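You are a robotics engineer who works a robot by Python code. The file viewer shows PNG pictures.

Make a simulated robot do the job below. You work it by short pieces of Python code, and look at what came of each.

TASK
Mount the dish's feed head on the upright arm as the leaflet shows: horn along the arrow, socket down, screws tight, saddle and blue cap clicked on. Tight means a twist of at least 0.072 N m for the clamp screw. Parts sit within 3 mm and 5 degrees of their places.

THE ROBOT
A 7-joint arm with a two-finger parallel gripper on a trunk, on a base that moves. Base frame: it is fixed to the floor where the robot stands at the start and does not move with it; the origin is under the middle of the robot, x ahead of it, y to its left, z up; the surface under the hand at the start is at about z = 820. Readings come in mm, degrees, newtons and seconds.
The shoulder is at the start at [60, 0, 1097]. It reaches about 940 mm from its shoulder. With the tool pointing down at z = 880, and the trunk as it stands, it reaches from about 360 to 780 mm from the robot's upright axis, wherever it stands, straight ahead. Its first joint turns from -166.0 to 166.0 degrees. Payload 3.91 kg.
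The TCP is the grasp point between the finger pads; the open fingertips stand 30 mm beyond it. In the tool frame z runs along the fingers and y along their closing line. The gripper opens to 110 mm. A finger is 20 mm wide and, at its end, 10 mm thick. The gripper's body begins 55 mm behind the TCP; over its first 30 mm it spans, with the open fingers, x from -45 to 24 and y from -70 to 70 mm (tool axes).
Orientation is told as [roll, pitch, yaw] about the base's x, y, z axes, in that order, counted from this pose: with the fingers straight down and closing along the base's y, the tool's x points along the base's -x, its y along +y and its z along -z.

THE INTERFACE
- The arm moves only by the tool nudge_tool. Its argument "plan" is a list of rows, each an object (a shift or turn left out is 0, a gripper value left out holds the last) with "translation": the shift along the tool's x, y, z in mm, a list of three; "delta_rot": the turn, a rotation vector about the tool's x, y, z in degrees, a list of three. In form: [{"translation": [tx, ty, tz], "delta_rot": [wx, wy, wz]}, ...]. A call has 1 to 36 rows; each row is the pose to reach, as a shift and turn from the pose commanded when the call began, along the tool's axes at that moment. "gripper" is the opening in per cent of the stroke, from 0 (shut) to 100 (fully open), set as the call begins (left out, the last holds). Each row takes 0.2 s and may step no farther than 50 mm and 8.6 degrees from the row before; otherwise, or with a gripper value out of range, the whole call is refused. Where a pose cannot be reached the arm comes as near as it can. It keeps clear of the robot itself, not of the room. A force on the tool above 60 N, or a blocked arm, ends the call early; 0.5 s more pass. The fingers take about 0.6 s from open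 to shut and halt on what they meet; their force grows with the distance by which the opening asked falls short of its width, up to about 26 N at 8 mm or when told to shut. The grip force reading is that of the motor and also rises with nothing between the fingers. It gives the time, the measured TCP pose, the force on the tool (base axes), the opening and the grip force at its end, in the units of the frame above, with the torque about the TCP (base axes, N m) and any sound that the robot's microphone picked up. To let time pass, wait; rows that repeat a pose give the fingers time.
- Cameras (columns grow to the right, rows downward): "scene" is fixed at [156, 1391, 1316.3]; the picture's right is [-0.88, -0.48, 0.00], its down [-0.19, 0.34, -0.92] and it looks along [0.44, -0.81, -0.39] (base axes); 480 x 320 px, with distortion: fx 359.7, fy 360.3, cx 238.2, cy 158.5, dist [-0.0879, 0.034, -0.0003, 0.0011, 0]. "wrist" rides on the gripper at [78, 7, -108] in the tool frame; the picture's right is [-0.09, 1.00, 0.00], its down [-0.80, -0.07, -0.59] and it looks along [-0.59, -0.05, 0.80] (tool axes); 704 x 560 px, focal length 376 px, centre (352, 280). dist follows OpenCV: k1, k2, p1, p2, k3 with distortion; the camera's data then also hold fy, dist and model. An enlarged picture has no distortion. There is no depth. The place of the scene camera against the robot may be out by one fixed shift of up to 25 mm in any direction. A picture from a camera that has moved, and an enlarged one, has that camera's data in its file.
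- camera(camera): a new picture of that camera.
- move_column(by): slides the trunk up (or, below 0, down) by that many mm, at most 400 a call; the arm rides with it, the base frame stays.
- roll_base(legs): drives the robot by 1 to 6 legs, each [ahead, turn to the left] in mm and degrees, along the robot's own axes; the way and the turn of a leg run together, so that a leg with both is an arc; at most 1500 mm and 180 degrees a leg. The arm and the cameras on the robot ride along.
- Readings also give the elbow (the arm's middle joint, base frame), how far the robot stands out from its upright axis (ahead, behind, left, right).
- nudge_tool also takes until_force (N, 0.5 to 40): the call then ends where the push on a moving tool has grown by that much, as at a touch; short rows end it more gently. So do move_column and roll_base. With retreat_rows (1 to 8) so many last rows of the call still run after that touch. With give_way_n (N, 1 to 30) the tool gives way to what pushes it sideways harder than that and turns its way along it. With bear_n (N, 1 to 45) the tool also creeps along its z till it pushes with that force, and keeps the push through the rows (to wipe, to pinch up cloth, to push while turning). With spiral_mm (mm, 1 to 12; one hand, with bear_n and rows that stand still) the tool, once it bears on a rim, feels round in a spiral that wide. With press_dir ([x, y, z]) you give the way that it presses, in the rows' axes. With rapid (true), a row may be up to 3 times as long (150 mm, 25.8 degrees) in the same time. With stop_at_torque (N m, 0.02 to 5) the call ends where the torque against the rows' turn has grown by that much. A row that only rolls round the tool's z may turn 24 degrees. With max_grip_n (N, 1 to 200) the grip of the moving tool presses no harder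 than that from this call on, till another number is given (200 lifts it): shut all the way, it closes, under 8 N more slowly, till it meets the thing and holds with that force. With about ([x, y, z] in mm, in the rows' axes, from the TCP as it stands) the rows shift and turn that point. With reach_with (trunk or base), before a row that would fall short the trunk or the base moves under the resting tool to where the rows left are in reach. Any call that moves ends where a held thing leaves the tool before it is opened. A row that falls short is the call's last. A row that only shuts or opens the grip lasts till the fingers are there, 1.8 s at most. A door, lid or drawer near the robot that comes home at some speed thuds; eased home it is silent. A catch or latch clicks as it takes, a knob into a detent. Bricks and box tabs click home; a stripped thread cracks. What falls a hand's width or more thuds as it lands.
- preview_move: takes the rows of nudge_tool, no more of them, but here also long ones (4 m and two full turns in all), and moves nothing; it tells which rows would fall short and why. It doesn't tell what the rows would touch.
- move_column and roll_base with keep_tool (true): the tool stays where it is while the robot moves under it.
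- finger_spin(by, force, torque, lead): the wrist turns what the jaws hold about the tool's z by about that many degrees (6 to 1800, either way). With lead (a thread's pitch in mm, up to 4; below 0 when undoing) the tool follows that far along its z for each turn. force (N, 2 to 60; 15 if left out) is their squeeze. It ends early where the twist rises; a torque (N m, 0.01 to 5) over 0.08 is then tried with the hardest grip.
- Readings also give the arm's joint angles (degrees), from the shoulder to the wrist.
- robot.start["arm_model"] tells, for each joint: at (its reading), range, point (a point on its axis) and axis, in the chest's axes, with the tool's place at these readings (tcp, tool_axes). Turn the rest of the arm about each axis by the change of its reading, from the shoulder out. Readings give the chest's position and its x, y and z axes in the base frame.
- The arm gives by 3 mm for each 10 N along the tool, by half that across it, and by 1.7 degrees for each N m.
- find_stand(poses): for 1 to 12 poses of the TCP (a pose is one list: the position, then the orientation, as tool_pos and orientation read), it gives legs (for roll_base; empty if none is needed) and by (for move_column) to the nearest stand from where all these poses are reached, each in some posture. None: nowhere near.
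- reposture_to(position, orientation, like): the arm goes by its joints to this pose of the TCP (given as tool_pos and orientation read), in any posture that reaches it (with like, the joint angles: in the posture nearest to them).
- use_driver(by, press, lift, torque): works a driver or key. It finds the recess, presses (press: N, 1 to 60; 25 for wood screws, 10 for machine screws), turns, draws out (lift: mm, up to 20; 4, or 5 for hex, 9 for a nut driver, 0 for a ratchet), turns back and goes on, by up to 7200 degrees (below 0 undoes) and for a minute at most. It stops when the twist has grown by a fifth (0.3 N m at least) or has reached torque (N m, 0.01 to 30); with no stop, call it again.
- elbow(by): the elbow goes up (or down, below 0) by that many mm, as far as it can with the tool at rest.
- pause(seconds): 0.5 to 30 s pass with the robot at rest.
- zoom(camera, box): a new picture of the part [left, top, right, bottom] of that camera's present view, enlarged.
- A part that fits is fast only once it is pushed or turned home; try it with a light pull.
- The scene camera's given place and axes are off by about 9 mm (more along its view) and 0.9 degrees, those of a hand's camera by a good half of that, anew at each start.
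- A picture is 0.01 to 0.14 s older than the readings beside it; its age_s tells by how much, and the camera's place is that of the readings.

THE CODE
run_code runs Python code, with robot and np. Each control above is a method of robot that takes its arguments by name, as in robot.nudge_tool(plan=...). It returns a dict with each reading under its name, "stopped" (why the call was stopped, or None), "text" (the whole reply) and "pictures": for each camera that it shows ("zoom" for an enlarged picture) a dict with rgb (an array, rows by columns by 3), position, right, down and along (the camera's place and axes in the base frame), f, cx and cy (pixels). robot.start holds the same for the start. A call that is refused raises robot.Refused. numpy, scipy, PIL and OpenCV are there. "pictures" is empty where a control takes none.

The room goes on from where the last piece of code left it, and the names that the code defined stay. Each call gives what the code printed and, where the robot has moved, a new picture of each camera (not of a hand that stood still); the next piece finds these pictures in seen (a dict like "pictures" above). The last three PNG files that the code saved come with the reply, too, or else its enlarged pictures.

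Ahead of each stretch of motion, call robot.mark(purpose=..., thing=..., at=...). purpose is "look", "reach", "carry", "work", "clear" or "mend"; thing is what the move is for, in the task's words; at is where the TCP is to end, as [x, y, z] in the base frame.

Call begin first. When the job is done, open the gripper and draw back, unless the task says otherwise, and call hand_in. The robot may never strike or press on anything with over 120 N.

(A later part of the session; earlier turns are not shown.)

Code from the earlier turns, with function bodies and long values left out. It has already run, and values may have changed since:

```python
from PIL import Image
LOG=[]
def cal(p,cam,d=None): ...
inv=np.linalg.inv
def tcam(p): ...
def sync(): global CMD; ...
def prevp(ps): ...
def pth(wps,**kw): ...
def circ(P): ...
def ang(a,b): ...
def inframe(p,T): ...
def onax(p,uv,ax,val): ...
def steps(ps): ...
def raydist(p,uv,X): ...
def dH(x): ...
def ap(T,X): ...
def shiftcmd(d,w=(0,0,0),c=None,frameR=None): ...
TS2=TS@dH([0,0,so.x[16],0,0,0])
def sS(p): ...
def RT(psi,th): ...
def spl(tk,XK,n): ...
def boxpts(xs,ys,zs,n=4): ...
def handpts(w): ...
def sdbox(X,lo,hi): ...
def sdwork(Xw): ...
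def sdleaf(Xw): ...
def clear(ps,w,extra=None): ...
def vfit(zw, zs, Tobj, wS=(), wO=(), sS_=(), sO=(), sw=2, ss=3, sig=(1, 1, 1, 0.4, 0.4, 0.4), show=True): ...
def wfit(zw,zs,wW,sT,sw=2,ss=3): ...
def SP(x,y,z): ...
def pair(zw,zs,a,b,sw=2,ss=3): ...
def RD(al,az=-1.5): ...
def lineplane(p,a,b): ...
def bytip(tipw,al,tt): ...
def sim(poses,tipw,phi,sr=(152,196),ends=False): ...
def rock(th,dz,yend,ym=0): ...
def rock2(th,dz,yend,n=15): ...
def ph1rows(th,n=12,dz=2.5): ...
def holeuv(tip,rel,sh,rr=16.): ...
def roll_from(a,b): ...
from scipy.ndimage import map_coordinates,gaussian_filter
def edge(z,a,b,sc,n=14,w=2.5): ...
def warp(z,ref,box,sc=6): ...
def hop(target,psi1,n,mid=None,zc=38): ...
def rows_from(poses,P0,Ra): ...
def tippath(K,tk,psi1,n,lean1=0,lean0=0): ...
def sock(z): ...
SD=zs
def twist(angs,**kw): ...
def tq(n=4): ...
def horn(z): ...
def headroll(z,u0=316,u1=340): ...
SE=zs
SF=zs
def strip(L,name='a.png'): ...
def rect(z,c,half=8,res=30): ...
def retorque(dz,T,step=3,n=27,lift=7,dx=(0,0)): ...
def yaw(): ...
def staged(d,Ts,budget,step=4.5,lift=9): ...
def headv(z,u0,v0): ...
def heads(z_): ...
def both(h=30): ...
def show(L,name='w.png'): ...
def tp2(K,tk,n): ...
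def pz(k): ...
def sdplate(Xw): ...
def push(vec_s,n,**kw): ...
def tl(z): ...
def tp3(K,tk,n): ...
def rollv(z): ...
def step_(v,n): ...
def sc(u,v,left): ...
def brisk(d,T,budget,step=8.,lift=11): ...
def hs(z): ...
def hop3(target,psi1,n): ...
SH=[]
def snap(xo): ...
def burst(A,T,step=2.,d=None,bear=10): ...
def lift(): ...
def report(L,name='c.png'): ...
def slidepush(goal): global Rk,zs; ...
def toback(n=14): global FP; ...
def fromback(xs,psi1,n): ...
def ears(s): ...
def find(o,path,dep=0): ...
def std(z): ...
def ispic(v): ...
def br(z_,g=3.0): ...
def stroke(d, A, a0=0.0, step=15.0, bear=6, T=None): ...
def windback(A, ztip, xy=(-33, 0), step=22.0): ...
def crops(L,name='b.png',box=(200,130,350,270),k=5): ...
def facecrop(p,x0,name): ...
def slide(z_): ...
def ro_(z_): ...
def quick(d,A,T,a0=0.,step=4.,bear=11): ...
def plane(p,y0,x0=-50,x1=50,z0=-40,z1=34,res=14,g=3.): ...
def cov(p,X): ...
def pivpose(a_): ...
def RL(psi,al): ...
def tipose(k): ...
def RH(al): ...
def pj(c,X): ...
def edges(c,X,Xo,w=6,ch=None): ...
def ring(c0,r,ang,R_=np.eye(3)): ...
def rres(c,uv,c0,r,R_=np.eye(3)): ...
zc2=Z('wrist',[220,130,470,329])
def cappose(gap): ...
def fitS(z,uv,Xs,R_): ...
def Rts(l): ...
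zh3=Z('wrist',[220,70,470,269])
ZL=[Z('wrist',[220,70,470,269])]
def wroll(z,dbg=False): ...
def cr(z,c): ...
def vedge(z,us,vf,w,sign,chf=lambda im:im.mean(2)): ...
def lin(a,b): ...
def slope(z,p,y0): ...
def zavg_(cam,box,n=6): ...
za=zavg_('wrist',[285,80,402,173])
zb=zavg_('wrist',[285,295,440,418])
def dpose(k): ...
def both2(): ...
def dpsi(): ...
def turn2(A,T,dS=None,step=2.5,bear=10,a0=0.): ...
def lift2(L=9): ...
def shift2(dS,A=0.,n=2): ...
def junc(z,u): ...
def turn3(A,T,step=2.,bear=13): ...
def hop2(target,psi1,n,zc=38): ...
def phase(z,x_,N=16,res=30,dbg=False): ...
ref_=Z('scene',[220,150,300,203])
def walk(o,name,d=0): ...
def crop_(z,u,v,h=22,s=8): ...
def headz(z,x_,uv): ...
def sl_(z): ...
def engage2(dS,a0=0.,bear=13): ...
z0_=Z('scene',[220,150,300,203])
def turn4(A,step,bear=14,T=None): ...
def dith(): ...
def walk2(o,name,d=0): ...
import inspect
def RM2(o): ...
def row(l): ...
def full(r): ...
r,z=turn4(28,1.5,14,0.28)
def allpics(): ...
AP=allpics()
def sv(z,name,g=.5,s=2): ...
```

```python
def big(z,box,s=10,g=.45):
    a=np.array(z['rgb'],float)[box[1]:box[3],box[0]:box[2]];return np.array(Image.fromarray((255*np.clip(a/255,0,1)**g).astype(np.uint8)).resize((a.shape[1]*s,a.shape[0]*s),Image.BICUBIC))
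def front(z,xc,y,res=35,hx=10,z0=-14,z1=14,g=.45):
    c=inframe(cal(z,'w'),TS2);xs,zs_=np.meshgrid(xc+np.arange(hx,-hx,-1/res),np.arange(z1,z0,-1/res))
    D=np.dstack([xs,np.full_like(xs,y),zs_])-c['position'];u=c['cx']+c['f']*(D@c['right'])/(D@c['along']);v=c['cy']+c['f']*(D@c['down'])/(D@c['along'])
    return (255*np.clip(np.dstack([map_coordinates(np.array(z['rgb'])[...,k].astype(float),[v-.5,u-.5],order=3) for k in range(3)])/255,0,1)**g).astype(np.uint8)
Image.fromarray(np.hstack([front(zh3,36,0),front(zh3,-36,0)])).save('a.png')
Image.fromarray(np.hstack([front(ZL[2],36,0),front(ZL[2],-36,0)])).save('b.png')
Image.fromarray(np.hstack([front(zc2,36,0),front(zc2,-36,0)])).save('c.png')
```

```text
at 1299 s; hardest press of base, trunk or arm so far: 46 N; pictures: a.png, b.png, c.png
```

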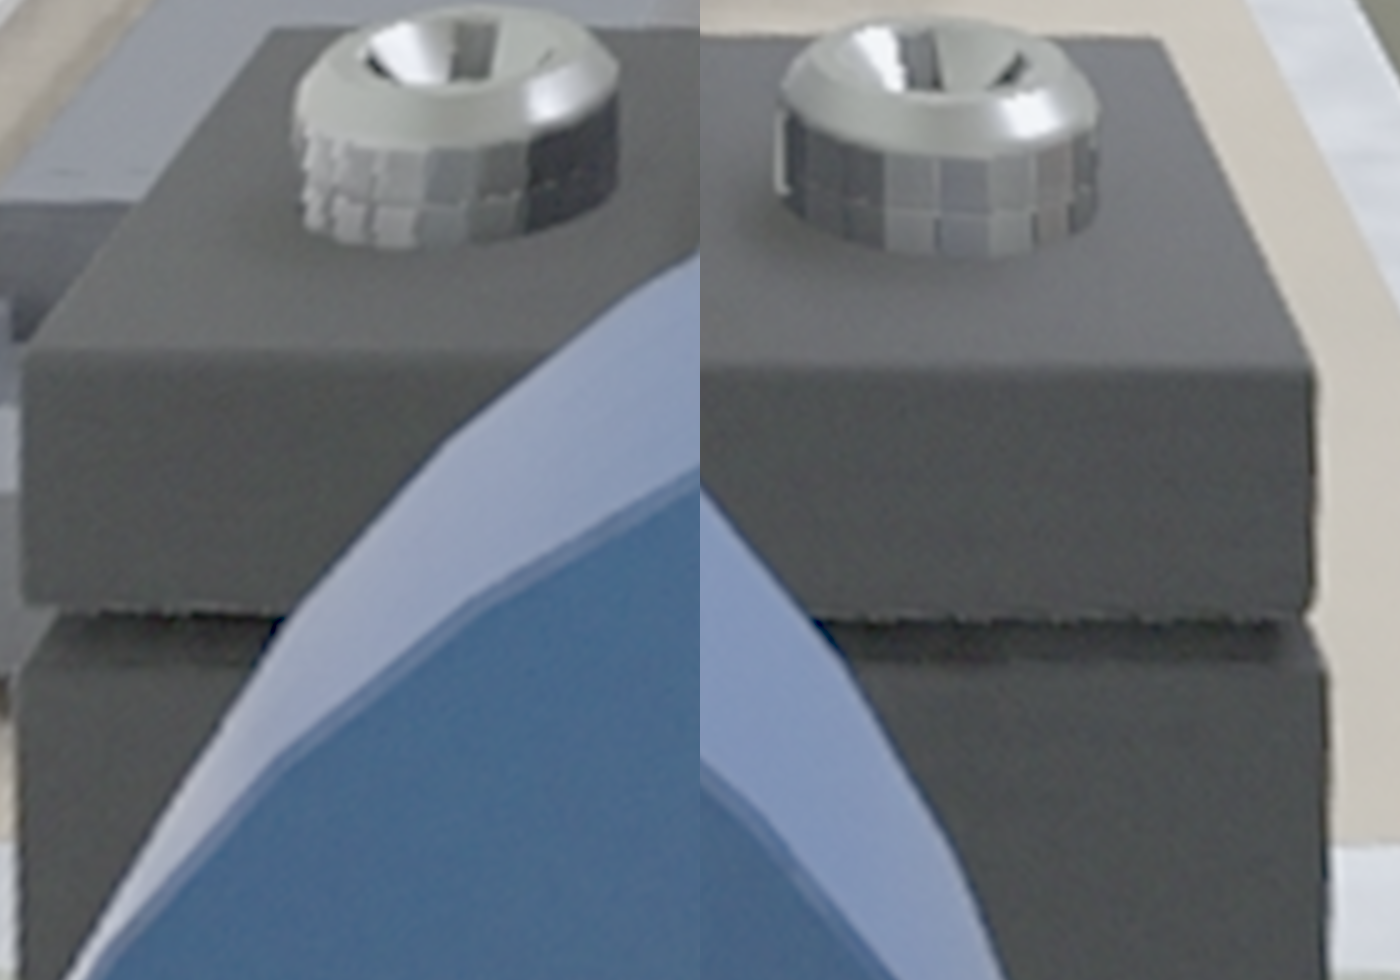

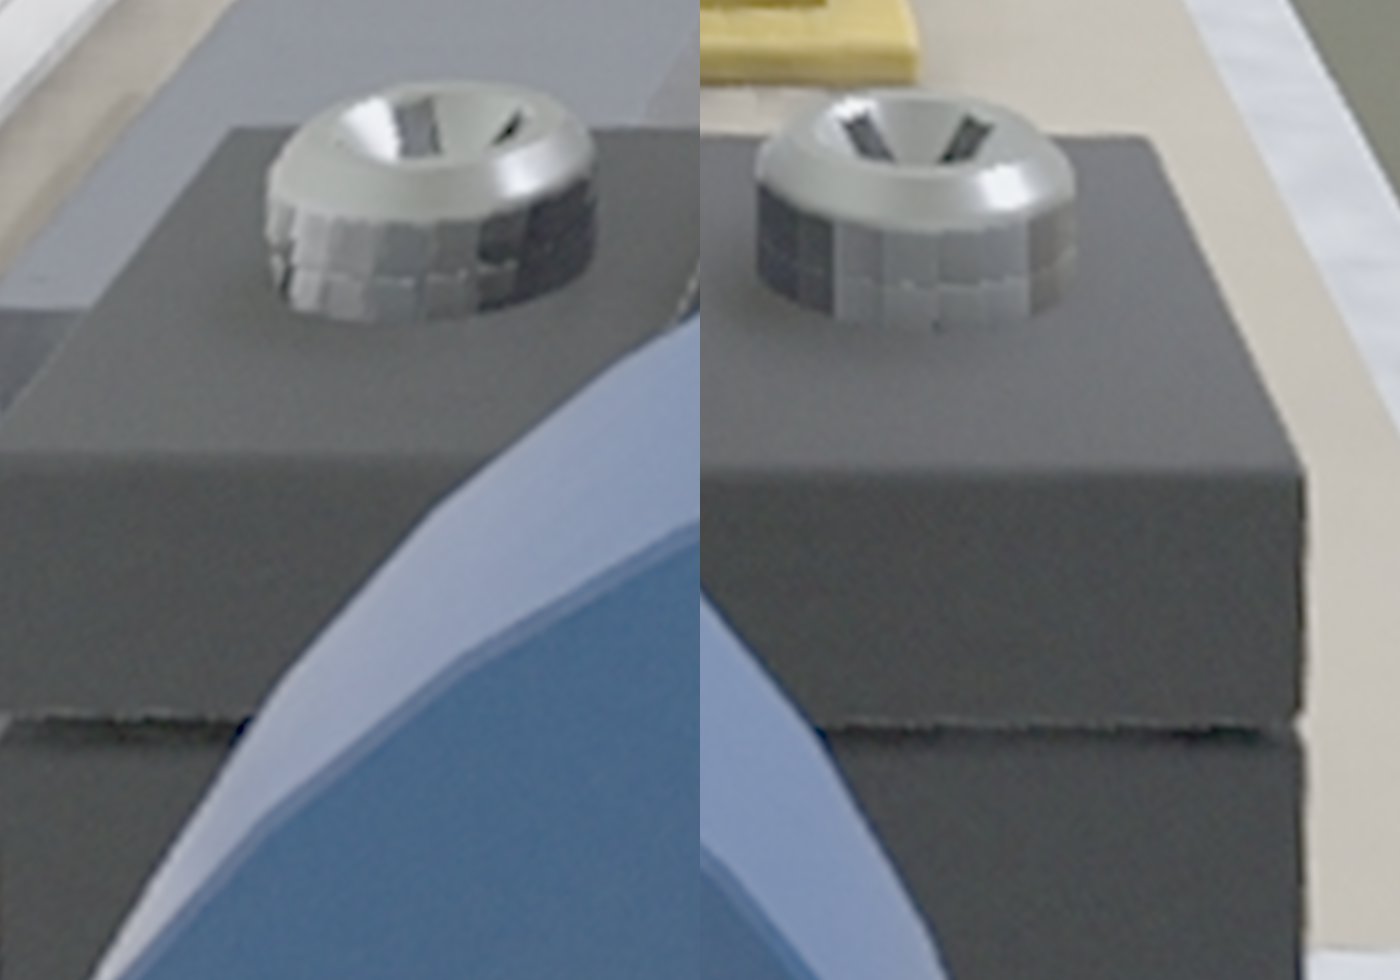

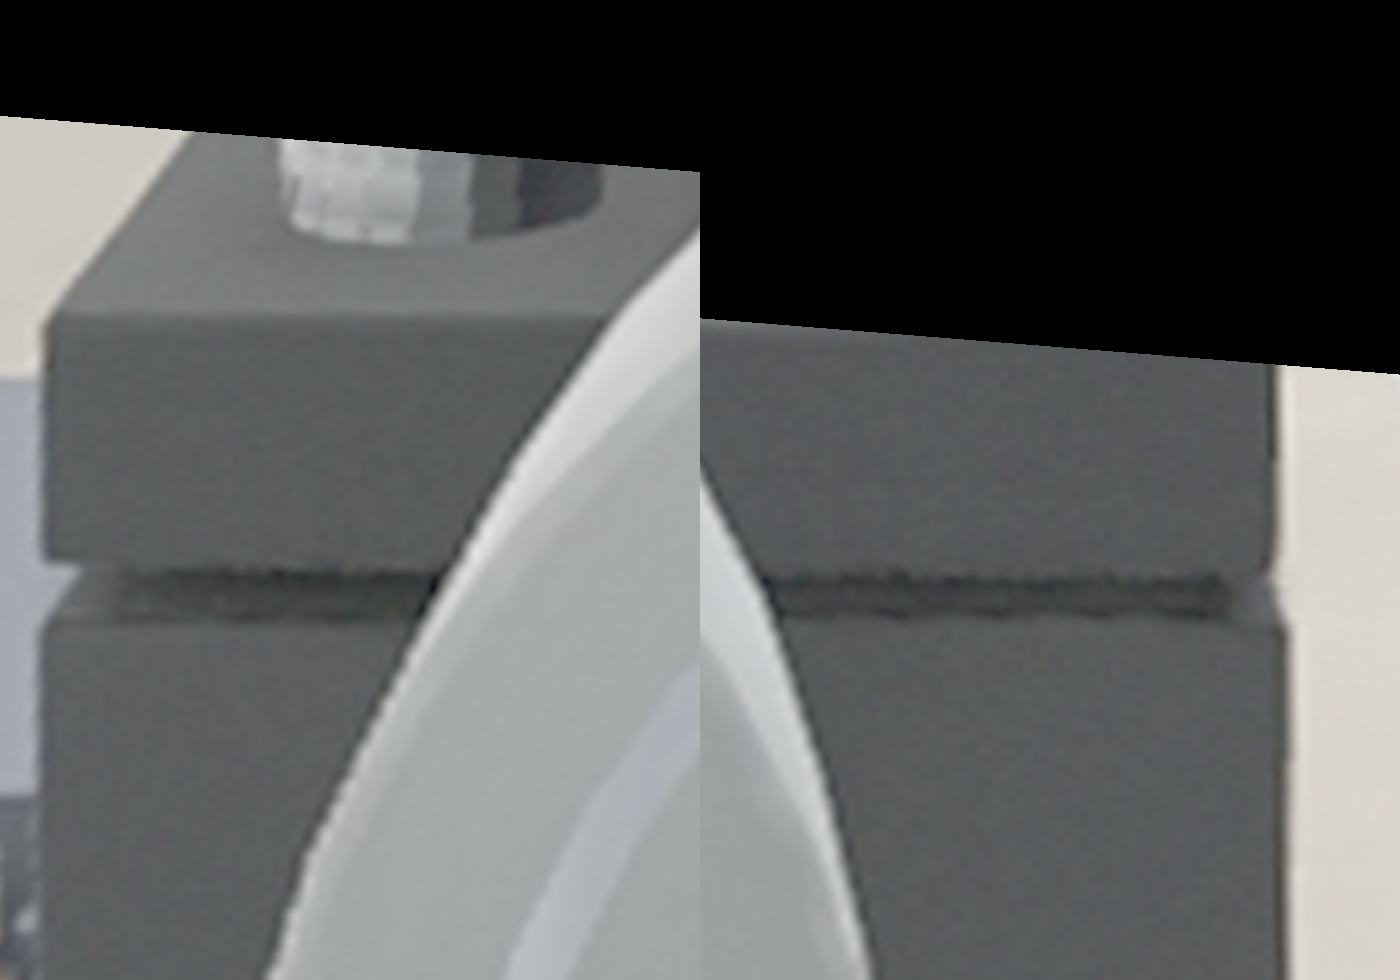

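```python
for l in LOG:
    if 95<l['t']<1125:
        P_=ap(inv(TS2),np.array(l['tool_pos']));o=l['orientation']
        print('%.0f (%.0f,%.0f,%.1f) y%.0f%s Fz%.0f T%.2f w%.0f %s'%(l['t'],*P_,o[2],'' if abs(o[0])+abs(o[1])<8 else '*',l['force'][2],l['ft_torque'][2],l['width'],(l['stopped'] or '').replace('stopped in row','r').replace('the torque grew by the amount asked','TQ').split(';')[0][:30]))
```

```text
3 w32 r 12: TQ
570 (35,4,159.2) y2 Fz0 T0.03 w32 r 16: TQ
570 (35,2,169.4) y6 Fz-1 T-0.01 w32 
574 (48,-54,-11.6) y-5* Fz-1 T-0.01 w32 
576 (39,-58,-8.4) y-5* Fz-4 T-0.08 w32 
580 (34,-57,-10.9) y-5* Fz-4 T-0.07 w32 
583 (27,2,167.0) y20 Fz-1 T0.03 w32 
584 (33,3,164.5) y49 Fz-1 T-0.01 w32 
587 (32,2,159.0) y39 Fz0 T-0.01 w32 r 7: TQ
590 (32,2,159.0) y18 Fz0 T-0.02 w32 r 6: TQ
591 (34,3,169.2) y22 Fz-1 T0.00 w32 
593 (-36,2,165.2) y46 Fz-0 T-0.01 w32 
595 (-34,2,157.9) y35 Fz0 T0.03 w32 r 8: TQ
599 (-34,2,157.8) y6 Fz-0 T0.00 w32 r 7: TQ
600 (-34,2,168.9) y10 Fz-1 T0.01 w32 
603 (-66,-31,188.3) y86* Fz-1 T0.01 w32 
605 (-65,-31,-1.6) y86* Fz-1 T0.01 w32 
608 (-56,-37,-13.0) y87* Fz-1 T0.04 w31 
610 (-55,-36,-14.7) y87* Fz-0 T-0.08 w31 
615 (-50,-35,-15.3) y87* Fz-0 T-0.01 w31 
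620 (34,3,165.1) y16 Fz-0 T-0.03 w31 
624 (44,-54,-5.3) y-6* Fz-1 T-0.02 w31 
625 (39,-55,-6.0) y-6* Fz-3 T0.01 w31 
626 (39,-54,-6.0) y-6* Fz-0 T-0.01 w31 
626 (39,-55,-6.4) y-6* Fz-1 T-0.06 w31 
627 (38,-56,-6.1) y-6* Fz-1 T-0.05 w31 
627 (38,-56,-6.2) y-6* Fz-0 T-0.10 w31 
628 (38,-56,-5.4) y-6* Fz-2 T-0.09 w31 
628 (37,-55,-5.7) y-6* Fz-2 T-0.08 w31 
629 (37,-56,-4.5) y-6* Fz-2 T-0.12 w31 
629 (37,-55,-6.5) y-6* Fz-5 T-0.12 w31 
630 (36,-57,-6.0) y-6* Fz-5 T-0.13 w31 
631 (39,-56,-1.6) y-6* Fz-2 T-0.02 w31 
635 (31,2,166.0) y17 Fz-0 T-0.02 w31 
642 (35,-0,159.1) y-127 Fz10 T-0.02 w31 
643 (35,-1,163.8) y-123 Fz-1 T-0.01 w31 
650 (-33,-0,165.1) y95 Fz-1 T0.02 w31 
655 (-30,2,157.3) y-120 Fz7 T0.03 w31 
656 (-30,0,164.7) y-117 Fz-0 T-0.02 w32 
660 (-33,3,167.1) y6 Fz-0 T0.02 w32 
663 (-32,1,158.1) y-78 Fz0 T0.01 w33 r 17: TQ
664 (-31,3,169.5) y-75 Fz-1 T0.01 w33 
668 (-20,-84,25.8) y-80 Fz-2 T-0.02 w33 
670 (-17,-78,27.6) y-80 Fz-0 T-0.05 w33 
671 (-20,-76,27.2) y-80 Fz-2 T-0.17 w33 
672 (-20,-76,27.2) y-80 Fz-0 T-0.11 w33 
673 (-19,-74,27.1) y-80 Fz-0 T-0.16 w33 
674 (-19,-72,26.3) y-80 Fz-0 T-0.25 w33 
675 (-20,-83,30.7) y-80 Fz-2 T0.01 w33 
679 (-33,2,166.2) y6 Fz-1 T0.02 w33 
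684 (-30,0,157.3) y-85 Fz1 T-0.03 w33 r 24: TQ
685 (-29,1,168.0) y-81 Fz0 T0.02 w33 
692 (34,-2,166.8) y162 Fz-1 T-0.03 w33 
699 (35,0,158.0) y-134 Fz6 T0.00 w33 
700 (35,-0,166.7) y-131 Fz-0 T-0.01 w33 
704 (33,0,166.1) y139 Fz-1 T-0.03 w33 
708 (33,-1,158.5) y119 Fz8 T-0.01 w33 
710 (32,1,158.0) y99 Fz10 T0.03 w33 
713 (31,1,158.7) y79 Fz7 T0.02 w33 
715 (32,0,158.7) y70 Fz0 T0.04 w33 r 6: TQ
716 (31,1,159.1) y69 Fz1 T0.19 w33 r 3: TQ
717 (31,1,163.7) y72 Fz-1 T-0.02 w33 
720 (32,2,160.1) y69 Fz0 T0.06 w33 r 7: TQ
721 (32,2,160.1) y68 Fz-0 T0.00 w33 r 2: TQ
722 (32,2,162.8) y71 Fz-1 T0.00 w33 
726 (-35,-2,164.9) y74 Fz-1 T-0.04 w33 
732 (-35,-1,158.3) y29 Fz11 T0.05 w33 
736 (-36,0,157.9) y-1 Fz8 T0.00 w33 
737 (-34,-0,163.2) y2 Fz-1 T-0.01 w33 
740 (-20,-83,26.6) y-80 Fz-1 T0.00 w33 
741 (-21,-77,27.5) y-80 Fz-2 T-0.07 w33 
742 (-21,-75,28.1) y-80 Fz1 T-0.15 w33 
743 (-22,-75,26.2) y-80 Fz-3 T-0.18 w33 
744 (-22,-72,26.7) y-80 Fz-4 T-0.23 w33 
745 (-21,-81,30.3) y-80 Fz-2 T0.02 w33 
750 (31,-0,165.6) y48 Fz-2 T0.05 w33 
754 (31,-0,158.7) y28 Fz9 T0.01 w33 
756 (31,-0,158.7) y8 Fz8 T0.01 w33 
759 (31,2,158.8) y-12 Fz7 T-0.02 w33 
762 (32,2,157.1) y-32 Fz9 T0.00 w33 
765 (32,2,157.4) y-52 Fz11 T-0.02 w33 
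768 (33,2,159.3) y-72 Fz10 T-0.02 w33 
770 (34,3,158.3) y-92 Fz10 T0.00 w33 
772 (34,0,162.1) y-89 Fz-1 T0.01 w33 
777 (33,3,157.0) y-112 Fz-0 T0.15 w33 r 18: TQ
778 (34,0,165.8) y-109 Fz-1 T0.02 w33 
782 (-30,3,165.4) y-107 Fz-0 T-0.02 w33 
785 (-32,4,158.6) y-83 Fz10 T0.00 w33 
788 (-29,2,158.3) y-107 Fz11 T0.03 w33 
790 (-31,2,158.2) y-117 Fz11 T0.04 w33 
791 (-32,2,158.3) y-127 Fz10 T0.00 w33 
792 (-31,1,162.6) y-124 Fz-1 T0.02 w33 
796 (-34,4,158.2) y-44 Fz8 T-0.02 w33 
797 (-32,4,164.6) y-46 Fz-1 T0.02 w33 
801 (32,2,167.1) y65 Fz-0 T0.00 w33 
808 (30,2,159.4) y1 Fz7 T0.01 w33 
812 (30,3,158.9) y-22 Fz-0 T0.16 w33 r 13: TQ
820 (29,4,164.7) y-19 Fz-1 T-0.02 w33 
824 (-28,0,166.1) y-132 Fz-1 T-0.01 w33 
829 (-32,1,159.2) y175 Fz5 T-0.01 w33 
832 (-32,2,167.8) y-98 Fz-2 T-0.01 w33 
837 (-33,-0,159.8) y175 Fz4 T0.01 w33 
842 (-32,2,164.7) y-98 Fz-0 T-0.02 w33 
847 (-31,2,160.6) y175 Fz5 T-0.03 w33 
851 (-31,4,164.8) y-98 Fz-1 T0.00 w33 
856 (-32,-1,160.6) y176 Fz3 T-0.04 w33 
860 (-32,3,165.7) y-98 Fz-0 T0.00 w33 
865 (-32,1,161.7) y-178 Fz4 T-0.03 w33 
871 (-32,4,168.4) y-91 Fz-1 T0.03 w33 
876 (-30,1,161.1) y172 Fz4 T-0.02 w33 
878 (-31,1,165.4) y171 Fz-1 T0.01 w33 
879 (-32,-0,161.5) y168 Fz2 T0.02 w33 
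881 (-32,2,162.7) y168 Fz-0 T0.02 w33 
882 (-33,4,166.9) y168 Fz-1 T0.03 w33 
883 (-33,-1,165.8) y128 Fz-1 T0.00 w33 
889 (-29,1,161.7) y-136 Fz4 T0.01 w33 
893 (-32,-2,166.0) y136 Fz-1 T0.00 w33 
898 (-31,2,159.4) y-136 Fz6 T0.03 w33 
902 (-30,-1,165.4) y136 Fz-1 T0.00 w33 
906 (-33,4,159.3) y-48 Fz7 T-0.01 w33 
911 (-31,1,159.1) y-136 Fz8 T0.04 w33 
920 (-31,-27,98.0) y-14 Fz-0 T-0.02 w33 
922 (-36,-28,97.1) y-14 Fz-0 T0.02 w33 
923 (-35,-27,96.8) y-15 Fz-1 T0.00 w33 
928 (-30,-2,167.5) y136 Fz-1 T-0.02 w33 
936 (-36,1,158.7) y8 Fz8 T0.01 w33 
944 (-30,0,158.4) y-136 Fz9 T-0.03 w33 
947 (-31,-1,164.7) y137 Fz-0 T0.02 w33 
955 (-34,3,158.6) y10 Fz7 T0.03 w33 
961 (-32,3,159.1) y-91 Fz8 T0.02 w33 
965 (-30,1,158.7) y-138 Fz6 T0.00 w33 
971 (-32,-1,163.4) y134 Fz-1 T0.02 w33 
979 (-36,2,159.0) y6 Fz8 T0.04 w33 
984 (-29,0,157.4) y-174 Fz5 T-0.01 w33 
985 (-30,-1,167.1) y-171 Fz-0 T0.00 w33 
988 (0,-75,140.2) y109 Fz-2 T0.01 w33 
990 (1,-70,138.6) y110 Fz-2 T-0.03 w33 
991 (0,-68,139.9) y110 Fz-2 T0.00 w33 
992 (-1,-68,141.5) y110 Fz-1 T-0.04 w33 
993 (0,-68,139.7) y110 Fz-1 T-0.02 w33 
996 (35,-2,165.5) y67 Fz-0 T0.01 w33 
1003 (30,1,158.2) y-22 Fz0 T0.03 w33 r 33: TQ
1004 (30,0,165.7) y-19 Fz-0 T-0.01 w33 
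1008 (-42,-30,100.0) y29 Fz-0 T0.00 w33 
1009 (-40,-28,99.0) y29 Fz-1 T0.00 w33 
1010 (-39,-28,100.8) y29 Fz-1 T0.02 w33 
1010 (-36,-28,100.1) y29 Fz-1 T-0.04 w33 
1012 (-36,-27,99.5) y29 Fz-1 T-0.02 w33 
1014 (-38,0,168.1) y-5 Fz-1 T0.02 w33 
1019 (-33,3,158.1) y-73 Fz9 T0.00 w33 
1022 (-34,2,158.5) y-113 Fz8 T0.03 w33 
1024 (-34,-0,158.1) y-153 Fz9 T0.02 w33 
1025 (-32,-0,164.8) y-150 Fz-1 T0.00 w33 
1028 (-36,-1,167.7) y30 Fz-0 T-0.01 w33 
1038 (-37,4,156.4) y-41 Fz0 T-0.03 w33 r 29: TQ
1044 (-36,2,158.7) y-56 Fz9 T0.07 w33 
1046 (-35,3,163.2) y-53 Fz-1 T0.00 w33 
1047 (-36,3,164.5) y-77 Fz-1 T0.01 w33 
1048 (-36,2,163.6) y-55 Fz-1 T0.00 w33 
1052 (-36,4,157.6) y-76 Fz0 T0.00 w33 r 13: TQ
1053 (-37,3,165.5) y-72 Fz-1 T0.03 w33 
1057 (47,-54,-3.7) y-6* Fz-1 T0.03 w33 
1058 (42,-54,-5.3) y-6* Fz-0 T-0.01 w33 
1059 (40,-55,-3.8) y-6* Fz-2 T0.01 w33 
1059 (40,-54,-4.3) y-6* Fz-2 T-0.04 w33 
1060 (40,-55,-4.7) y-7* Fz-3 T-0.07 w33 
1061 (39,-55,-4.7) y-7* Fz-0 T-0.06 w33 
1061 (40,-55,-3.4) y-7* Fz-2 T-0.10 w33 
1062 (39,-55,-3.5) y-6* Fz-3 T-0.06 w33 
1062 (39,-55,-3.6) y-6* Fz-4 T-0.06 w33 
1063 (38,-54,-5.5) y-6* Fz-5 T-0.11 w33 
1063 (38,-54,-5.6) y-6* Fz-2 T-0.14 w33 
1064 (37,-55,-3.4) y-6* Fz-2 T-0.18 w33 
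1065 (39,-55,-3.6) y-6* Fz0 T0.00 w33 
1070 (39,-55,-4.0) y-6* Fz-1 T-0.03 w33 
1075 (40,-56,-2.4) y-6* Fz-6 T-0.05 w33 
1080 (39,-54,-2.0) y-6* Fz-1 T-0.01 w33 
1085 (39,-54,-5.1) y-6* Fz2 T-0.11 w33 
1086 (38,-54,-5.2) y-6* Fz1 T-0.17 w33 
1086 (37,-53,-3.3) y-6* Fz0 T-0.12 w33 
1086 (37,-53,-3.4) y-6* Fz0 T-0.16 w33 
1087 (37,-54,-3.6) y-6* Fz0 T-0.22 w33 
1087 (36,-54,-3.1) y-6* Fz-1 T-0.25 w33 
1087 (36,-54,-3.2) y-6* Fz1 T-0.24 w33 
1088 (34,-55,-4.4) y-6* Fz-3 T-0.20 w33 
1089 (45,-54,0.8) y-6* Fz-1 T-0.02 w33 
1091 (46,-54,0.7) y-6* Fz-2 T0.03 w33 
1093 (46,-54,0.7) y-6* Fz-0 T-0.02 w33 
1095 (46,-54,0.7) y-6* Fz-0 T-0.02 w33 
1099 (-33,3,162.0) y-34 Fz-2 T0.01 w33 
1101 (-33,1,157.7) y-59 Fz0 T0.01 w33 r 9: TQ
1102 (-34,2,167.9) y-57 Fz-2 T0.00 w33 
1104 (35,-2,165.3) y-94 Fz-1 T0.03 w33 
1105 (34,1,163.2) y-94 Fz-1 T-0.01 w33 
1108 (35,-1,160.3) y-133 Fz11 T-0.01 w33 
1109 (36,1,167.8) y-131 Fz-1 T0.02 w33 
1111 (34,1,163.4) y-89 Fz-1 T0.01 w33 
1115 (33,1,157.7) y-112 Fz1 T0.00 w33 r 14: TQ
1116 (36,1,165.6) y-109 Fz-1 T-0.02 w33 
1118 (-34,-1,164.8) y-57 Fz-0 T-0.03 w33
at 1299 s; hardest press of base, trunk or arm so far: 46 N; pictures: none, as the robot has not moved
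```

```python
for l in LOG:
    if 95<l['t']<571:
        P_=ap(inv(TS2),np.array(l['tool_pos']));o=l['orientation']
        print('%.0f (%.0f,%.0f,%.1f) y%.0f%s Fz%.0f T%.2f w%.0f %s'%(l['t'],*P_,o[2],'' if abs(o[0])+abs(o[1])<8 else '*',l['force'][2],l['ft_torque'][2],l['width'],(l['stopped'] or '').replace('stopped in row','r').replace('the torque grew by the amount asked','TQ').split(';')[0][:30]))
print([l for l in LOG if abs(l['t']-360.1)<.1][0]['text'])
print([s[:3] for s in SH])
```

```text
57,  62],
        [ 54,  57,  62],
        [ 55,  58,  62]],

       [[ 88, 114, 151],
        [ 87, 113, 150],
        [ 86, 113, 150],
        ...,
        [ 54,  57,  62],
        [ 54,  56,  61],
        [ 54,  56,  61]],

       [[ 87, 113, 149],
        [ 86, 113, 149],
        [ 87, 114, 150],
        ...,
        [ 54,  56,  60],
        [ 54,  56,  60],
        [ 54,  55,  60]]], shape=(560, 704, 3), dtype=uint8)}), (1019.1, -72.8, {'position': array([ 421.9,  853.5, 1245.8]), 'right': array([0.98, 0.21, 0.01]), 'down': array([ 0.16, -0.79,  0.59]), 'along': array([ 0.13, -0.58, -0.8 ]), 'f': 4414.0, 'cx': -714.6, 'cy': 1490.3, 'age_s': 0.087, 'rgb': array([[[ 41,  42,  45],
        [ 40,  41,  43],
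        [ 42,  44,  45],
        ...,
        [115, 124, 110],
        [116, 124, 109],
        [118, 125, 111]],

       [[ 40,  41,  43],
        [ 41,  42,  44],
        [ 41,  42,  45],
        ...,
        [115, 123, 110],
        [117, 125, 111],
        [116, 124, 110]],

       [[ 42,  42,  45],
        [ 40,  41,  44],
        [ 42,  43,  46],
        ...,
        [116, 124, 111],
        [116, 124, 111],
        [118, 125, 112]],

       ...,

       [[133, 139, 127],
        [133, 140, 127],
        [133, 141, 128],
        ...,
        [216, 218, 224],
        [213, 216, 222],
        [213, 216, 223]],

       [[134, 141, 128],
        [133, 140, 127],
        [134, 141, 128],
        ...,
        [214, 218, 223],
        [213, 216, 222],
        [214, 217, 224]],

       [[134, 139, 127],
        [134, 140, 127],
        [133, 140, 126],
        ...,
        [214, 218, 223],
        [214, 218, 224],
        [213, 217, 224]]], shape=(560, 704, 3), dtype=uint8)}), (1021.6, -112.6, {'position': array([ 475.5,  845.6, 1246.3]), 'right': array([ 0.89, -0.46,  0.01]), 'down': array([-0.38, -0.71,  0.59]), 'along': array([-0.27, -0.53, -0.81]), 'f': 4414.0, 'cx': -773.2, 'cy': 2360.9, 'age_s': 0.108, 'rgb': array([[[ 39,  52,  69],
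        [ 41,  54,  71],
        [ 44,  56,  74],
        ...,
        [121, 128, 115],
        [120, 126, 115],
        [121, 127, 115]],

       [[ 40,  54,  71],
        [ 41,  54,  71],
        [ 43,  56,  72],
        ...,
        [121, 127, 115],
        [120, 126, 115],
        [122, 128, 116]],

       [[ 42,  56,  73],
        [ 43,  56,  73],
        [ 44,  56,  73],
        ...,
        [121, 128, 115],
        [121, 128, 116],
        [123, 130, 118]],

       ...,

       [[ 34,  35,  36],
        [ 33,  35,  36],
        [ 34,  37,  37],
        ...,
        [121, 127, 115],
        [122, 128, 116],
        [122, 127, 116]],

       [[ 33,  35,  35],
        [ 34,  36,  37],
        [ 34,  37,  37],
        ...,
        [121, 127, 114],
        [121, 127, 115],
        [121, 127, 115]],

       [[ 33,  35,  35],
        [ 33,  36,  35],
        [ 35,  37,  36],
        ...,
        [121, 127, 114],
        [122, 129, 115],
        [121, 127, 115]]], shape=(560, 704, 3), dtype=uint8)}), (1024.1, -153.0, {'position': array([ 510.5,  803.3, 1245.9]), 'right': array([ 0.37, -0.93,  0.  ]), 'down': array([-0.76, -0.3 ,  0.58]), 'along': array([-0.54, -0.22, -0.82]), 'f': 4414.0, 'cx': -199.5, 'cy': 3111.8, 'age_s': 0.105, 'rgb': array([[[ 36,  50,  64],
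        [ 37,  52,  66],
        [ 38,  53,  67],
        ...,
        [ 88,  94,  81],
        [ 87,  93,  81],
        [ 88,  95,  83]],

       [[ 38,  52,  65],
        [ 37,  52,  65],
        [ 38,  53,  67],
        ...,
        [ 87,  93,  80],
        [ 87,  93,  81],
        [ 87,  93,  81]],

       [[ 38,  51,  65],
        [ 39,  52,  66],
        [ 40,  54,  68],
        ...,
        [ 87,  93,  80],
        [ 86,  92,  80],
        [ 87,  92,  80]],

       ...,

       [[ 43,  44,  45],
        [ 45,  46,  46],
        [ 44,  45,  45],
        ...,
        [ 88, 114, 151],
        [ 88, 114, 150],
        [ 86, 112, 148]],

       [[ 43,  44,  45],
        [ 43,  45,  45],
        [ 44,  46,  46],
        ...,
        [ 88, 113, 150],
        [ 86, 112, 148],
        [ 86, 114, 150]],

       [[ 43,  44,  46],
        [ 43,  45,  45],
        [ 44,  47,  46],
        ...,
        [ 87, 113, 150],
        [ 86, 113, 149],
        [ 84, 113, 149]]], shape=(560, 704, 3), dtype=uint8)}), (1038.3, -41.1, {'position': array([ 380.8,  835.2, 1243.8]), 'right': array([0.72, 0.69, 0.01]), 'down': array([ 0.55, -0.58,  0.61]), 'along': array([ 0.43, -0.43, -0.8 ]), 'f': 4407.3, 'cx': -315.8, 'cy': 988.8, 'age_s': 0.082, 'rgb': array([[[ 39,  42,  44],
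        [ 39,  43,  43],
        [ 40,  43,  44],
        ...,
        [ 82,  86,  74],
        [ 82,  86,  76],
        [ 82,  86,  76]],

       [[ 40,  42,  43],
        [ 39,  41,  42],
        [ 41,  43,  44],
        ...,
        [ 82,  87,  75],
        [ 83,  87,  76],
        [ 83,  87,  77]],

       [[ 40,  42,  43],
        [ 41,  43,  44],
        [ 41,  43,  44],
        ...,
        [ 82,  87,  75],
        [ 82,  87,  75],
        [ 82,  86,  75]],

       ...,

       [[134, 142, 129],
        [135, 143, 130],
        [134, 142, 129],
        ...,
        [ 35,  46,  58],
        [ 35,  46,  58],
        [ 35,  47,  58]],

       [[135, 143, 130],
        [134, 143, 129],
        [135, 143, 130],
        ...,
        [ 35,  46,  58],
        [ 36,  47,  59],
        [ 36,  46,  58]],

       [[134, 142, 129],
        [133, 142, 128],
        [134, 143, 129],
        ...,
        [ 35,  46,  59],
        [ 35,  46,  59],
        [ 37,  48,  60]]], shape=(560, 704, 3), dtype=uint8)}), (1044.4, -55.6, {'position': array([ 397.7,  846.1, 1244.9]), 'right': array([0.87, 0.49, 0.02]), 'down': array([ 0.38, -0.7 ,  0.6 ]), 'along': array([ 0.31, -0.52, -0.8 ]), 'f': 4414.0, 'cx': -512.7, 'cy': 1204.0, 'age_s': 0.101, 'rgb': array([[[40, 42, 46],
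        [41, 42, 46],
        [41, 43, 46],
        ...,
        [83, 88, 76],
        [83, 88, 76],
        [83, 89, 76]],

       [[42, 43, 46],
        [42, 43, 46],
        [42, 44, 47],
        ...,
        [83, 88, 75],
        [82, 87, 75],
        [84, 90, 77]],

       [[41, 43, 46],
        [41, 43, 46],
        [41, 42, 46],
        ...,
        [80, 85, 73],
        [83, 88, 76],
        [82, 87, 75]],

       ...,

       [[35, 47, 58],
        [35, 47, 58],
        [35, 47, 58],
        ...,
        [32, 43, 54],
        [31, 42, 52],
        [32, 42, 53]],

       [[35, 48, 58],
        [34, 46, 58],
        [35, 47, 59],
        ...,
        [32, 42, 53],
        [32, 42, 54],
        [31, 41, 53]],

       [[34, 49, 58],
        [34, 47, 58],
        [35, 47, 58],
        ...,
        [33, 42, 55],
        [31, 41, 53],
        [31, 41, 53]]], shape=(560, 704, 3), dtype=uint8)}), (1051.5, -75.5, {'position': array([ 422.1,  856.4, 1244.3]), 'right': array([0.99, 0.17, 0.02]), 'down': array([ 0.12, -0.79,  0.6 ]), 'along': array([ 0.12, -0.59, -0.8 ]), 'f': 4414.0, 'cx': -734.5, 'cy': 1527.8, 'age_s': 0.1, 'rgb': array([[[ 38,  40,  41],
        [ 39,  41,  42],
        [ 39,  41,  42],
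        ...,
        [109, 117, 104],
        [109, 117, 103],
        [108, 116, 103]],

       [[ 38,  40,  41],
        [ 38,  40,  40],
        [ 39,  41,  41],
        ...,
        [110, 117, 104],
        [109, 116, 103],
        [107, 115, 102]],

       [[ 38,  40,  40],
        [ 38,  40,  41],
        [ 39,  41,  41],
        ...,
        [110, 117, 104],
        [109, 116, 104],
        [108, 115, 103]],

       ...,

       [[143, 152, 137],
        [143, 152, 137],
        [144, 152, 138],
        ...,
        [131, 139, 126],
        [129, 137, 124],
        [128, 137, 124]],

       [[143, 153, 138],
        [144, 153, 138],
        [145, 153, 139],
        ...,
        [131, 139, 127],
        [129, 138, 125],
        [128, 139, 126]],

       [[144, 154, 139],
        [144, 153, 139],
        [144, 153, 139],
        ...,
        [131, 139, 126],
        [129, 137, 124],
        [129, 139, 125]]], shape=(560, 704, 3), dtype=uint8)})]
at 1299 s; hardest press of base, trunk or arm so far: 46 N; pictures: none, as the robot has not moved
```

```python
for l in LOG:
    if 130<l['t']<571:
        P_=ap(inv(TS2),np.array(l['tool_pos']));o=l['orientation']
        print('%.0f (%.0f,%.0f,%.1f) y%.0f%s Fz%.0f T%.2f w%.0f %s'%(l['t'],*P_,o[2],'' if abs(o[0])+abs(o[1])<8 else '*',l['force'][2],l['ft_torque'][2],l['width'],(l['stopped'] or '').replace('stopped in row','r').replace('the torque grew by the amount asked','TQ').split(';')[0][:30]))
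print([(i,s[0],s[1]) for i,s in enumerate(SH)])
```

```text
131 (-68,315,-69.7) y89* Fz0 T-0.02 w57 
134 (-72,302,-127.4) y89* Fz0 T-0.01 w57 
135 (-71,303,-127.1) y89* Fz1 T-0.04 w33 
139 (-60,183,41.1) y90* Fz-1 T-0.02 w33 
141 (-60,182,29.8) y90* Fz2 T-0.01 w33 r 7: the force on the tool cha
144 (-61,185,16.2) y89 Fz3 T0.00 w33 
148 (-61,184,-0.9) y89 Fz-1 T0.00 w32 
150 (-57,137,-4.6) y90* Fz-1 T0.01 w32 
153 (-42,123,-1.6) y90* Fz3 T0.01 w32 
154 (-42,121,-4.6) y90* Fz-1 T0.01 w32 r 2: the force on the tool cha
157 (-42,126,-19.4) y90* Fz9 T0.01 w32 
157 (-42,126,-19.4) y90* Fz11 T-0.07 w32 
161 (34,-2,172.2) y90 Fz-1 T0.02 w31 
162 (32,4,169.0) y90 Fz-1 T0.00 w31 
163 (35,1,168.9) y90 Fz-1 T0.00 w31 
225 (33,1,166.2) y170 Fz-1 T0.04 w31 
232 (-34,3,171.1) y86 Fz-0 T0.03 w31 
233 (-32,2,168.3) y86 Fz-1 T0.02 w31 
296 (-33,2,164.7) y167 Fz-1 T-0.03 w31 
303 (-41,-34,89.9) y87 Fz-0 T-0.02 w31 
304 (-34,-32,90.6) y86 Fz-1 T0.03 w31 
307 (-32,1,170.3) y86 Fz-1 T-0.03 w31 
360 (-34,2,157.4) y-111 Fz0 T-0.01 w31 the twist has grown
371 (-34,1,157.4) y-124 Fz1 T-0.01 w31 r 11: TQ
372 (-34,2,157.4) y-124 Fz0 T0.03 w31 
372 (-34,2,157.4) y-124 Fz0 T0.07 w31 
373 (-34,2,157.4) y-124 Fz0 T0.00 w31 
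381 (33,1,167.7) y78 Fz-0 T-0.02 w31 
383 (33,1,167.8) y78 Fz-0 T0.01 w31 
385 (33,1,167.7) y78 Fz-2 T-0.01 w31 
388 (2,80,23.7) y87 Fz-2 T0.00 w31 
390 (0,79,22.8) y87 Fz-3 T-0.07 w31 
391 (0,78,22.8) y87 Fz-4 T-0.06 w31 
393 (-0,78,23.4) y87 Fz-2 T-0.07 w31 
399 (-0,76,23.2) y87 Fz-3 T-0.15 w31 
404 (0,75,23.0) y87 Fz-4 T-0.12 w31 
408 (33,-3,168.6) y78 Fz-1 T0.00 w31 
409 (33,-0,167.3) y78 Fz-1 T-0.01 w31 
475 (32,-1,158.2) y170 Fz1 T0.04 w32 the twist has grown
476 (31,1,165.7) y170 Fz-1 T0.01 w32 
479 (31,1,165.5) y170 Fz-1 T-0.01 w32 
480 (31,1,165.5) y170 Fz-1 T0.00 w32 
483 (33,-1,164.6) y-91 Fz-1 T0.00 w32 
485 (35,-1,158.7) y-103 Fz-0 T0.04 w32 r 10: TQ
486 (35,-2,166.3) y-97 Fz-1 T-0.01 w32 
491 (-31,2,164.9) y-13 Fz-1 T-0.03 w32 
497 (-33,-1,159.2) y-94 Fz9 T0.03 w32 
499 (-33,-2,163.1) y-88 Fz-1 T-0.01 w32 
504 (-31,5,164.8) y43 Fz-1 T0.02 w32 
513 (-31,-1,158.6) y-82 Fz0 T0.01 w32 r 34: TQ
514 (-31,-1,158.6) y-89 Fz-0 T0.00 w32 r 4: TQ
516 (-31,-1,158.6) y-106 Fz0 T0.04 w32 r 5: TQ
517 (-32,-2,167.9) y-102 Fz-1 T-0.01 w32 
518 (-31,-2,167.5) y-102 Fz-2 T-0.02 w32 
521 (3,-76,29.6) y-94 Fz0 T-0.01 w32 
525 (-2,-70,31.2) y-94 Fz0 T0.08 w32 
531 (-3,-66,30.4) y-94 Fz-0 T0.07 w32 
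535 (-0,-67,30.4) y-94 Fz0 T0.12 w32 
541 (43,-33,89.4) y87 Fz-1 T0.02 w32 
545 (32,-33,88.4) y87 Fz-1 T-0.02 w32 
548 (17,-38,180.2) y87 Fz-1 T0.00 w32 
552 (14,-32,173.4) y87 Fz25 T-0.03 w32 
557 (14,-32,173.3) y86 Fz26 T0.04 w32 
559 (28,-2,162.1) y102 Fz-1 T-0.01 w32 
560 (33,1,163.5) y102 Fz-1 T-0.01 w32 
564 (33,1,159.5) y70 Fz1 T0.03 w32 r 12: TQ
570 (35,4,159.2) y2 Fz0 T0.03 w32 r 16: TQ
570 (35,2,169.4) y6 Fz-1 T-0.01 w32 
[(0, 704.2, 138.9), (1, 707.5, 119.1), (2, 710.0, 99.2), (3, 712.6, 79.1), (4, 714.9, 70.2), (5, 716.1, 68.9), (6, 717.2, 71.6), (7, 720.1, 68.6), (8, 721.4, 68.4), (9, 722.5, 71.0), (10, 726.1, 73.5), (11, 731.8, 29.3), (12, 735.6, -0.8), (13, 736.7, 2.4), (14, 750.0, 47.8), (15, 753.7, 27.8), (16, 756.5, 8.1), (17, 759.3, -11.8), (18, 762.2, -32.1), (19, 764.9, -51.9), (20, 767.7, -72.3), (21, 770.5, -92.0), (22, 771.8, -89.0), (23, 776.9, -112.3), (24, 778.0, -109.4), (25, 781.6, -107.0), (26, 785.2, -83.2), (27, 788.1, -106.8), (28, 789.6, -116.8), (29, 791.3, -126.9), (30, 792.4, -123.9), (31, 796.3, -44.0), (32, 797.2, -45.8), (33, 808.4, 0.8), (34, 811.7, -22.2), (35, 828.8, 175.2), (36, 910.6, -136.4), (37, 935.8, 8.3), (38, 943.6, -135.7), (39, 955.1, 9.5), (40, 960.8, -90.7), (41, 964.8, -138.5), (42, 978.8, 6.3), (43, 1003.1, -21.8), (44, 1019.1, -72.8), (45, 1021.6, -112.6), (46, 1024.1, -153.0), (47, 1038.3, -41.1), (48, 1044.4, -55.6), (49, 1051.5, -75.5)]
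at 1299 s; hardest press of base, trunk or arm so far: 46 N; pictures: none, as the robot has not moved
```

```python
znow=zavg_('scene',[220,150,300,203],6)
L_=[SE,SF,ref_,znow]
top=np.hstack([big(o,[270,172,305,207],10,.6) for o in L_]);bot=np.hstack([big(o,[280,205,315,240],10,.35) for o in L_])
im=np.vstack([top,bot]).copy();im[::50,::4]=[255,0,0]
Image.fromarray(im).save('a.png')
for n_,o in zip(('SD','SE','SF','ref_','z0_','now'),(SD,SE,SF,ref_,z0_,znow)):
    g=np.array(o['rgb'],float).mean(2)
    print(n_,np.round(g[186:196,283:293].mean(1)).astype(int),np.round(g[178:192,277:280].mean(1)).astype(int),np.round(g[178:192,297:300].mean(1)).astype(int))
```

```text
SD [ 29  68  99 101  94  83  53  41  41  38] [20 27 57 79 77 75 80 79 68 66 69 67 54 36] [102  62  28  40  66  87  99 107 109 112 102  75  48  38]
SE [ 66 112 126 120 115  95  57  42  42  40] [ 32  34  62  93 110 108  99  83  68  65  67  67  56  40] [116  53  35  49  71  93 102 108 115 118 109  78  45  32]
SF [127 123 118 106  75  48  44  42  39  33] [ 53  86 106 121 122  97  78  71  72  73  64  42  28  26] [ 44  41  62  83  98 105 110 118 119  93  53  30  30  28]
ref_ [128 147 143 138 126  80  47  47  46  43] [ 43  75 110 126 132 122 101  81  75  79  81  66  38  29] [ 63  40  55  78 106 120 127 134 140 134 102  64  50  49]
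z0_ [121 138 137 135 121  80  53  51  49  45] [ 37  63  98 111 115 122 104  82  75  78  80  67  42  28] [ 40  43  50  68  97 115 120 128 133 133 109  64  41  40]
now [ 38  81 109 107  97  81  54  44  44  41] [21 36 69 88 77 77 83 78 71 72 75 69 43 27] [ 28  29  32  47  71  93 106 113 118 121 110  82  54  41]
at 1302 s; hardest press of base, trunk or arm so far: 46 N; pictures: a.png
```

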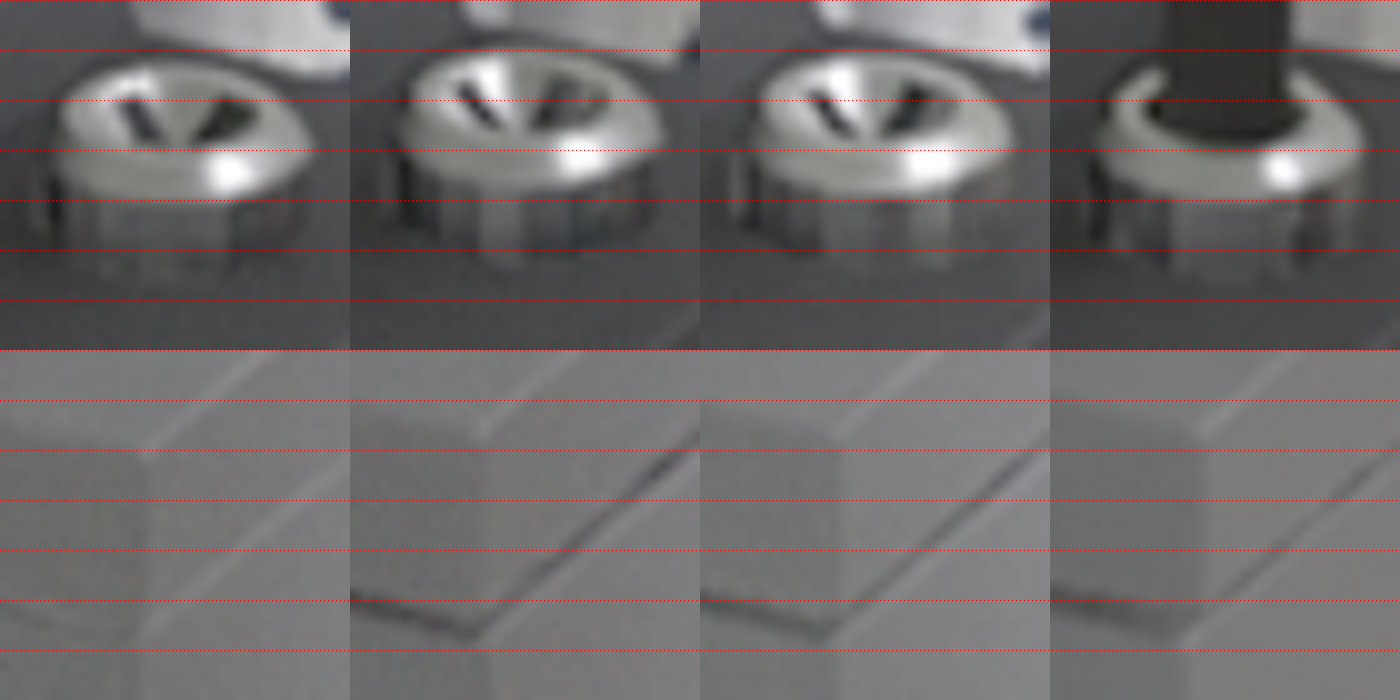

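```python
std_=set()
for l in LOG:
    for s in l['text'].split('\n'):
        k=s.split(':')[0][:25]
        k=''.join(ch for ch in k if not ch.isdigit())
        if k not in std_: std_.add(k);print(l['t'],s[:150])
sv(zavg_('scene',[60,255,135,315],4),'a.png',.7,3)
sv(zavg_('scene',[135,190,205,245],4),'b.png',.6,3)
c=cal(robot.camera(camera='scene')['pictures']['scene'],'s')
```

```text
2.9 t: 2.9
2.9 tool_pos: [229.5, 437.7, 1290.0]
2.9 orientation: [0.2, -27.9, 69.8]
2.9 force: [0.3, 0.0, -0.1]
2.9 ft_torque: [-0.02, 0.01, 0.01]
2.9 width: 110.2
2.9 grip_force: 0.0
2.9 joint angles: [-32.0, -3.2, 34.5, 99.9, 4.1, 54.8, -4.5]
2.9 elbow: [57.3, 22.6, 1479.9]
2.9 joints allow a turn about the tool's z of: [180.0, -170.0]
2.9 trunk travel left (down, up): [-542.0, 68.0]
2.9 robot x, y, heading: [2.2, -1.2, 0.2]
2.9 stands out: [300.0, 257.0, 480.0, 258.0]
2.9 chest position: [0.0, 0.5, 1096.6]
2.9 chest axes: [[1.0, 0.0, -0.0001], [0.0, 1.0, -0.0002], [0.0001, 0.0002, 1.0]]
37.4 mean force: [-0.27, 0.15, 0.6]
47.2 heard: snap
47.2 stopped in row 15: the force on the tool changed by as much as was asked; the commanded pose now lies on the row's line, as far along as the tool got
225.1 turned: 553.0
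360.1 stopped: the twist has grown
1278.6 the forearm leant on something, up to 41 N
1278.6 stops so far: 1
1281.4 hardest press of base, trunk or arm so far: 41 N
at 1305 s; hardest press of base, trunk or arm so far: 46 N; pictures: a.png, b.png
```

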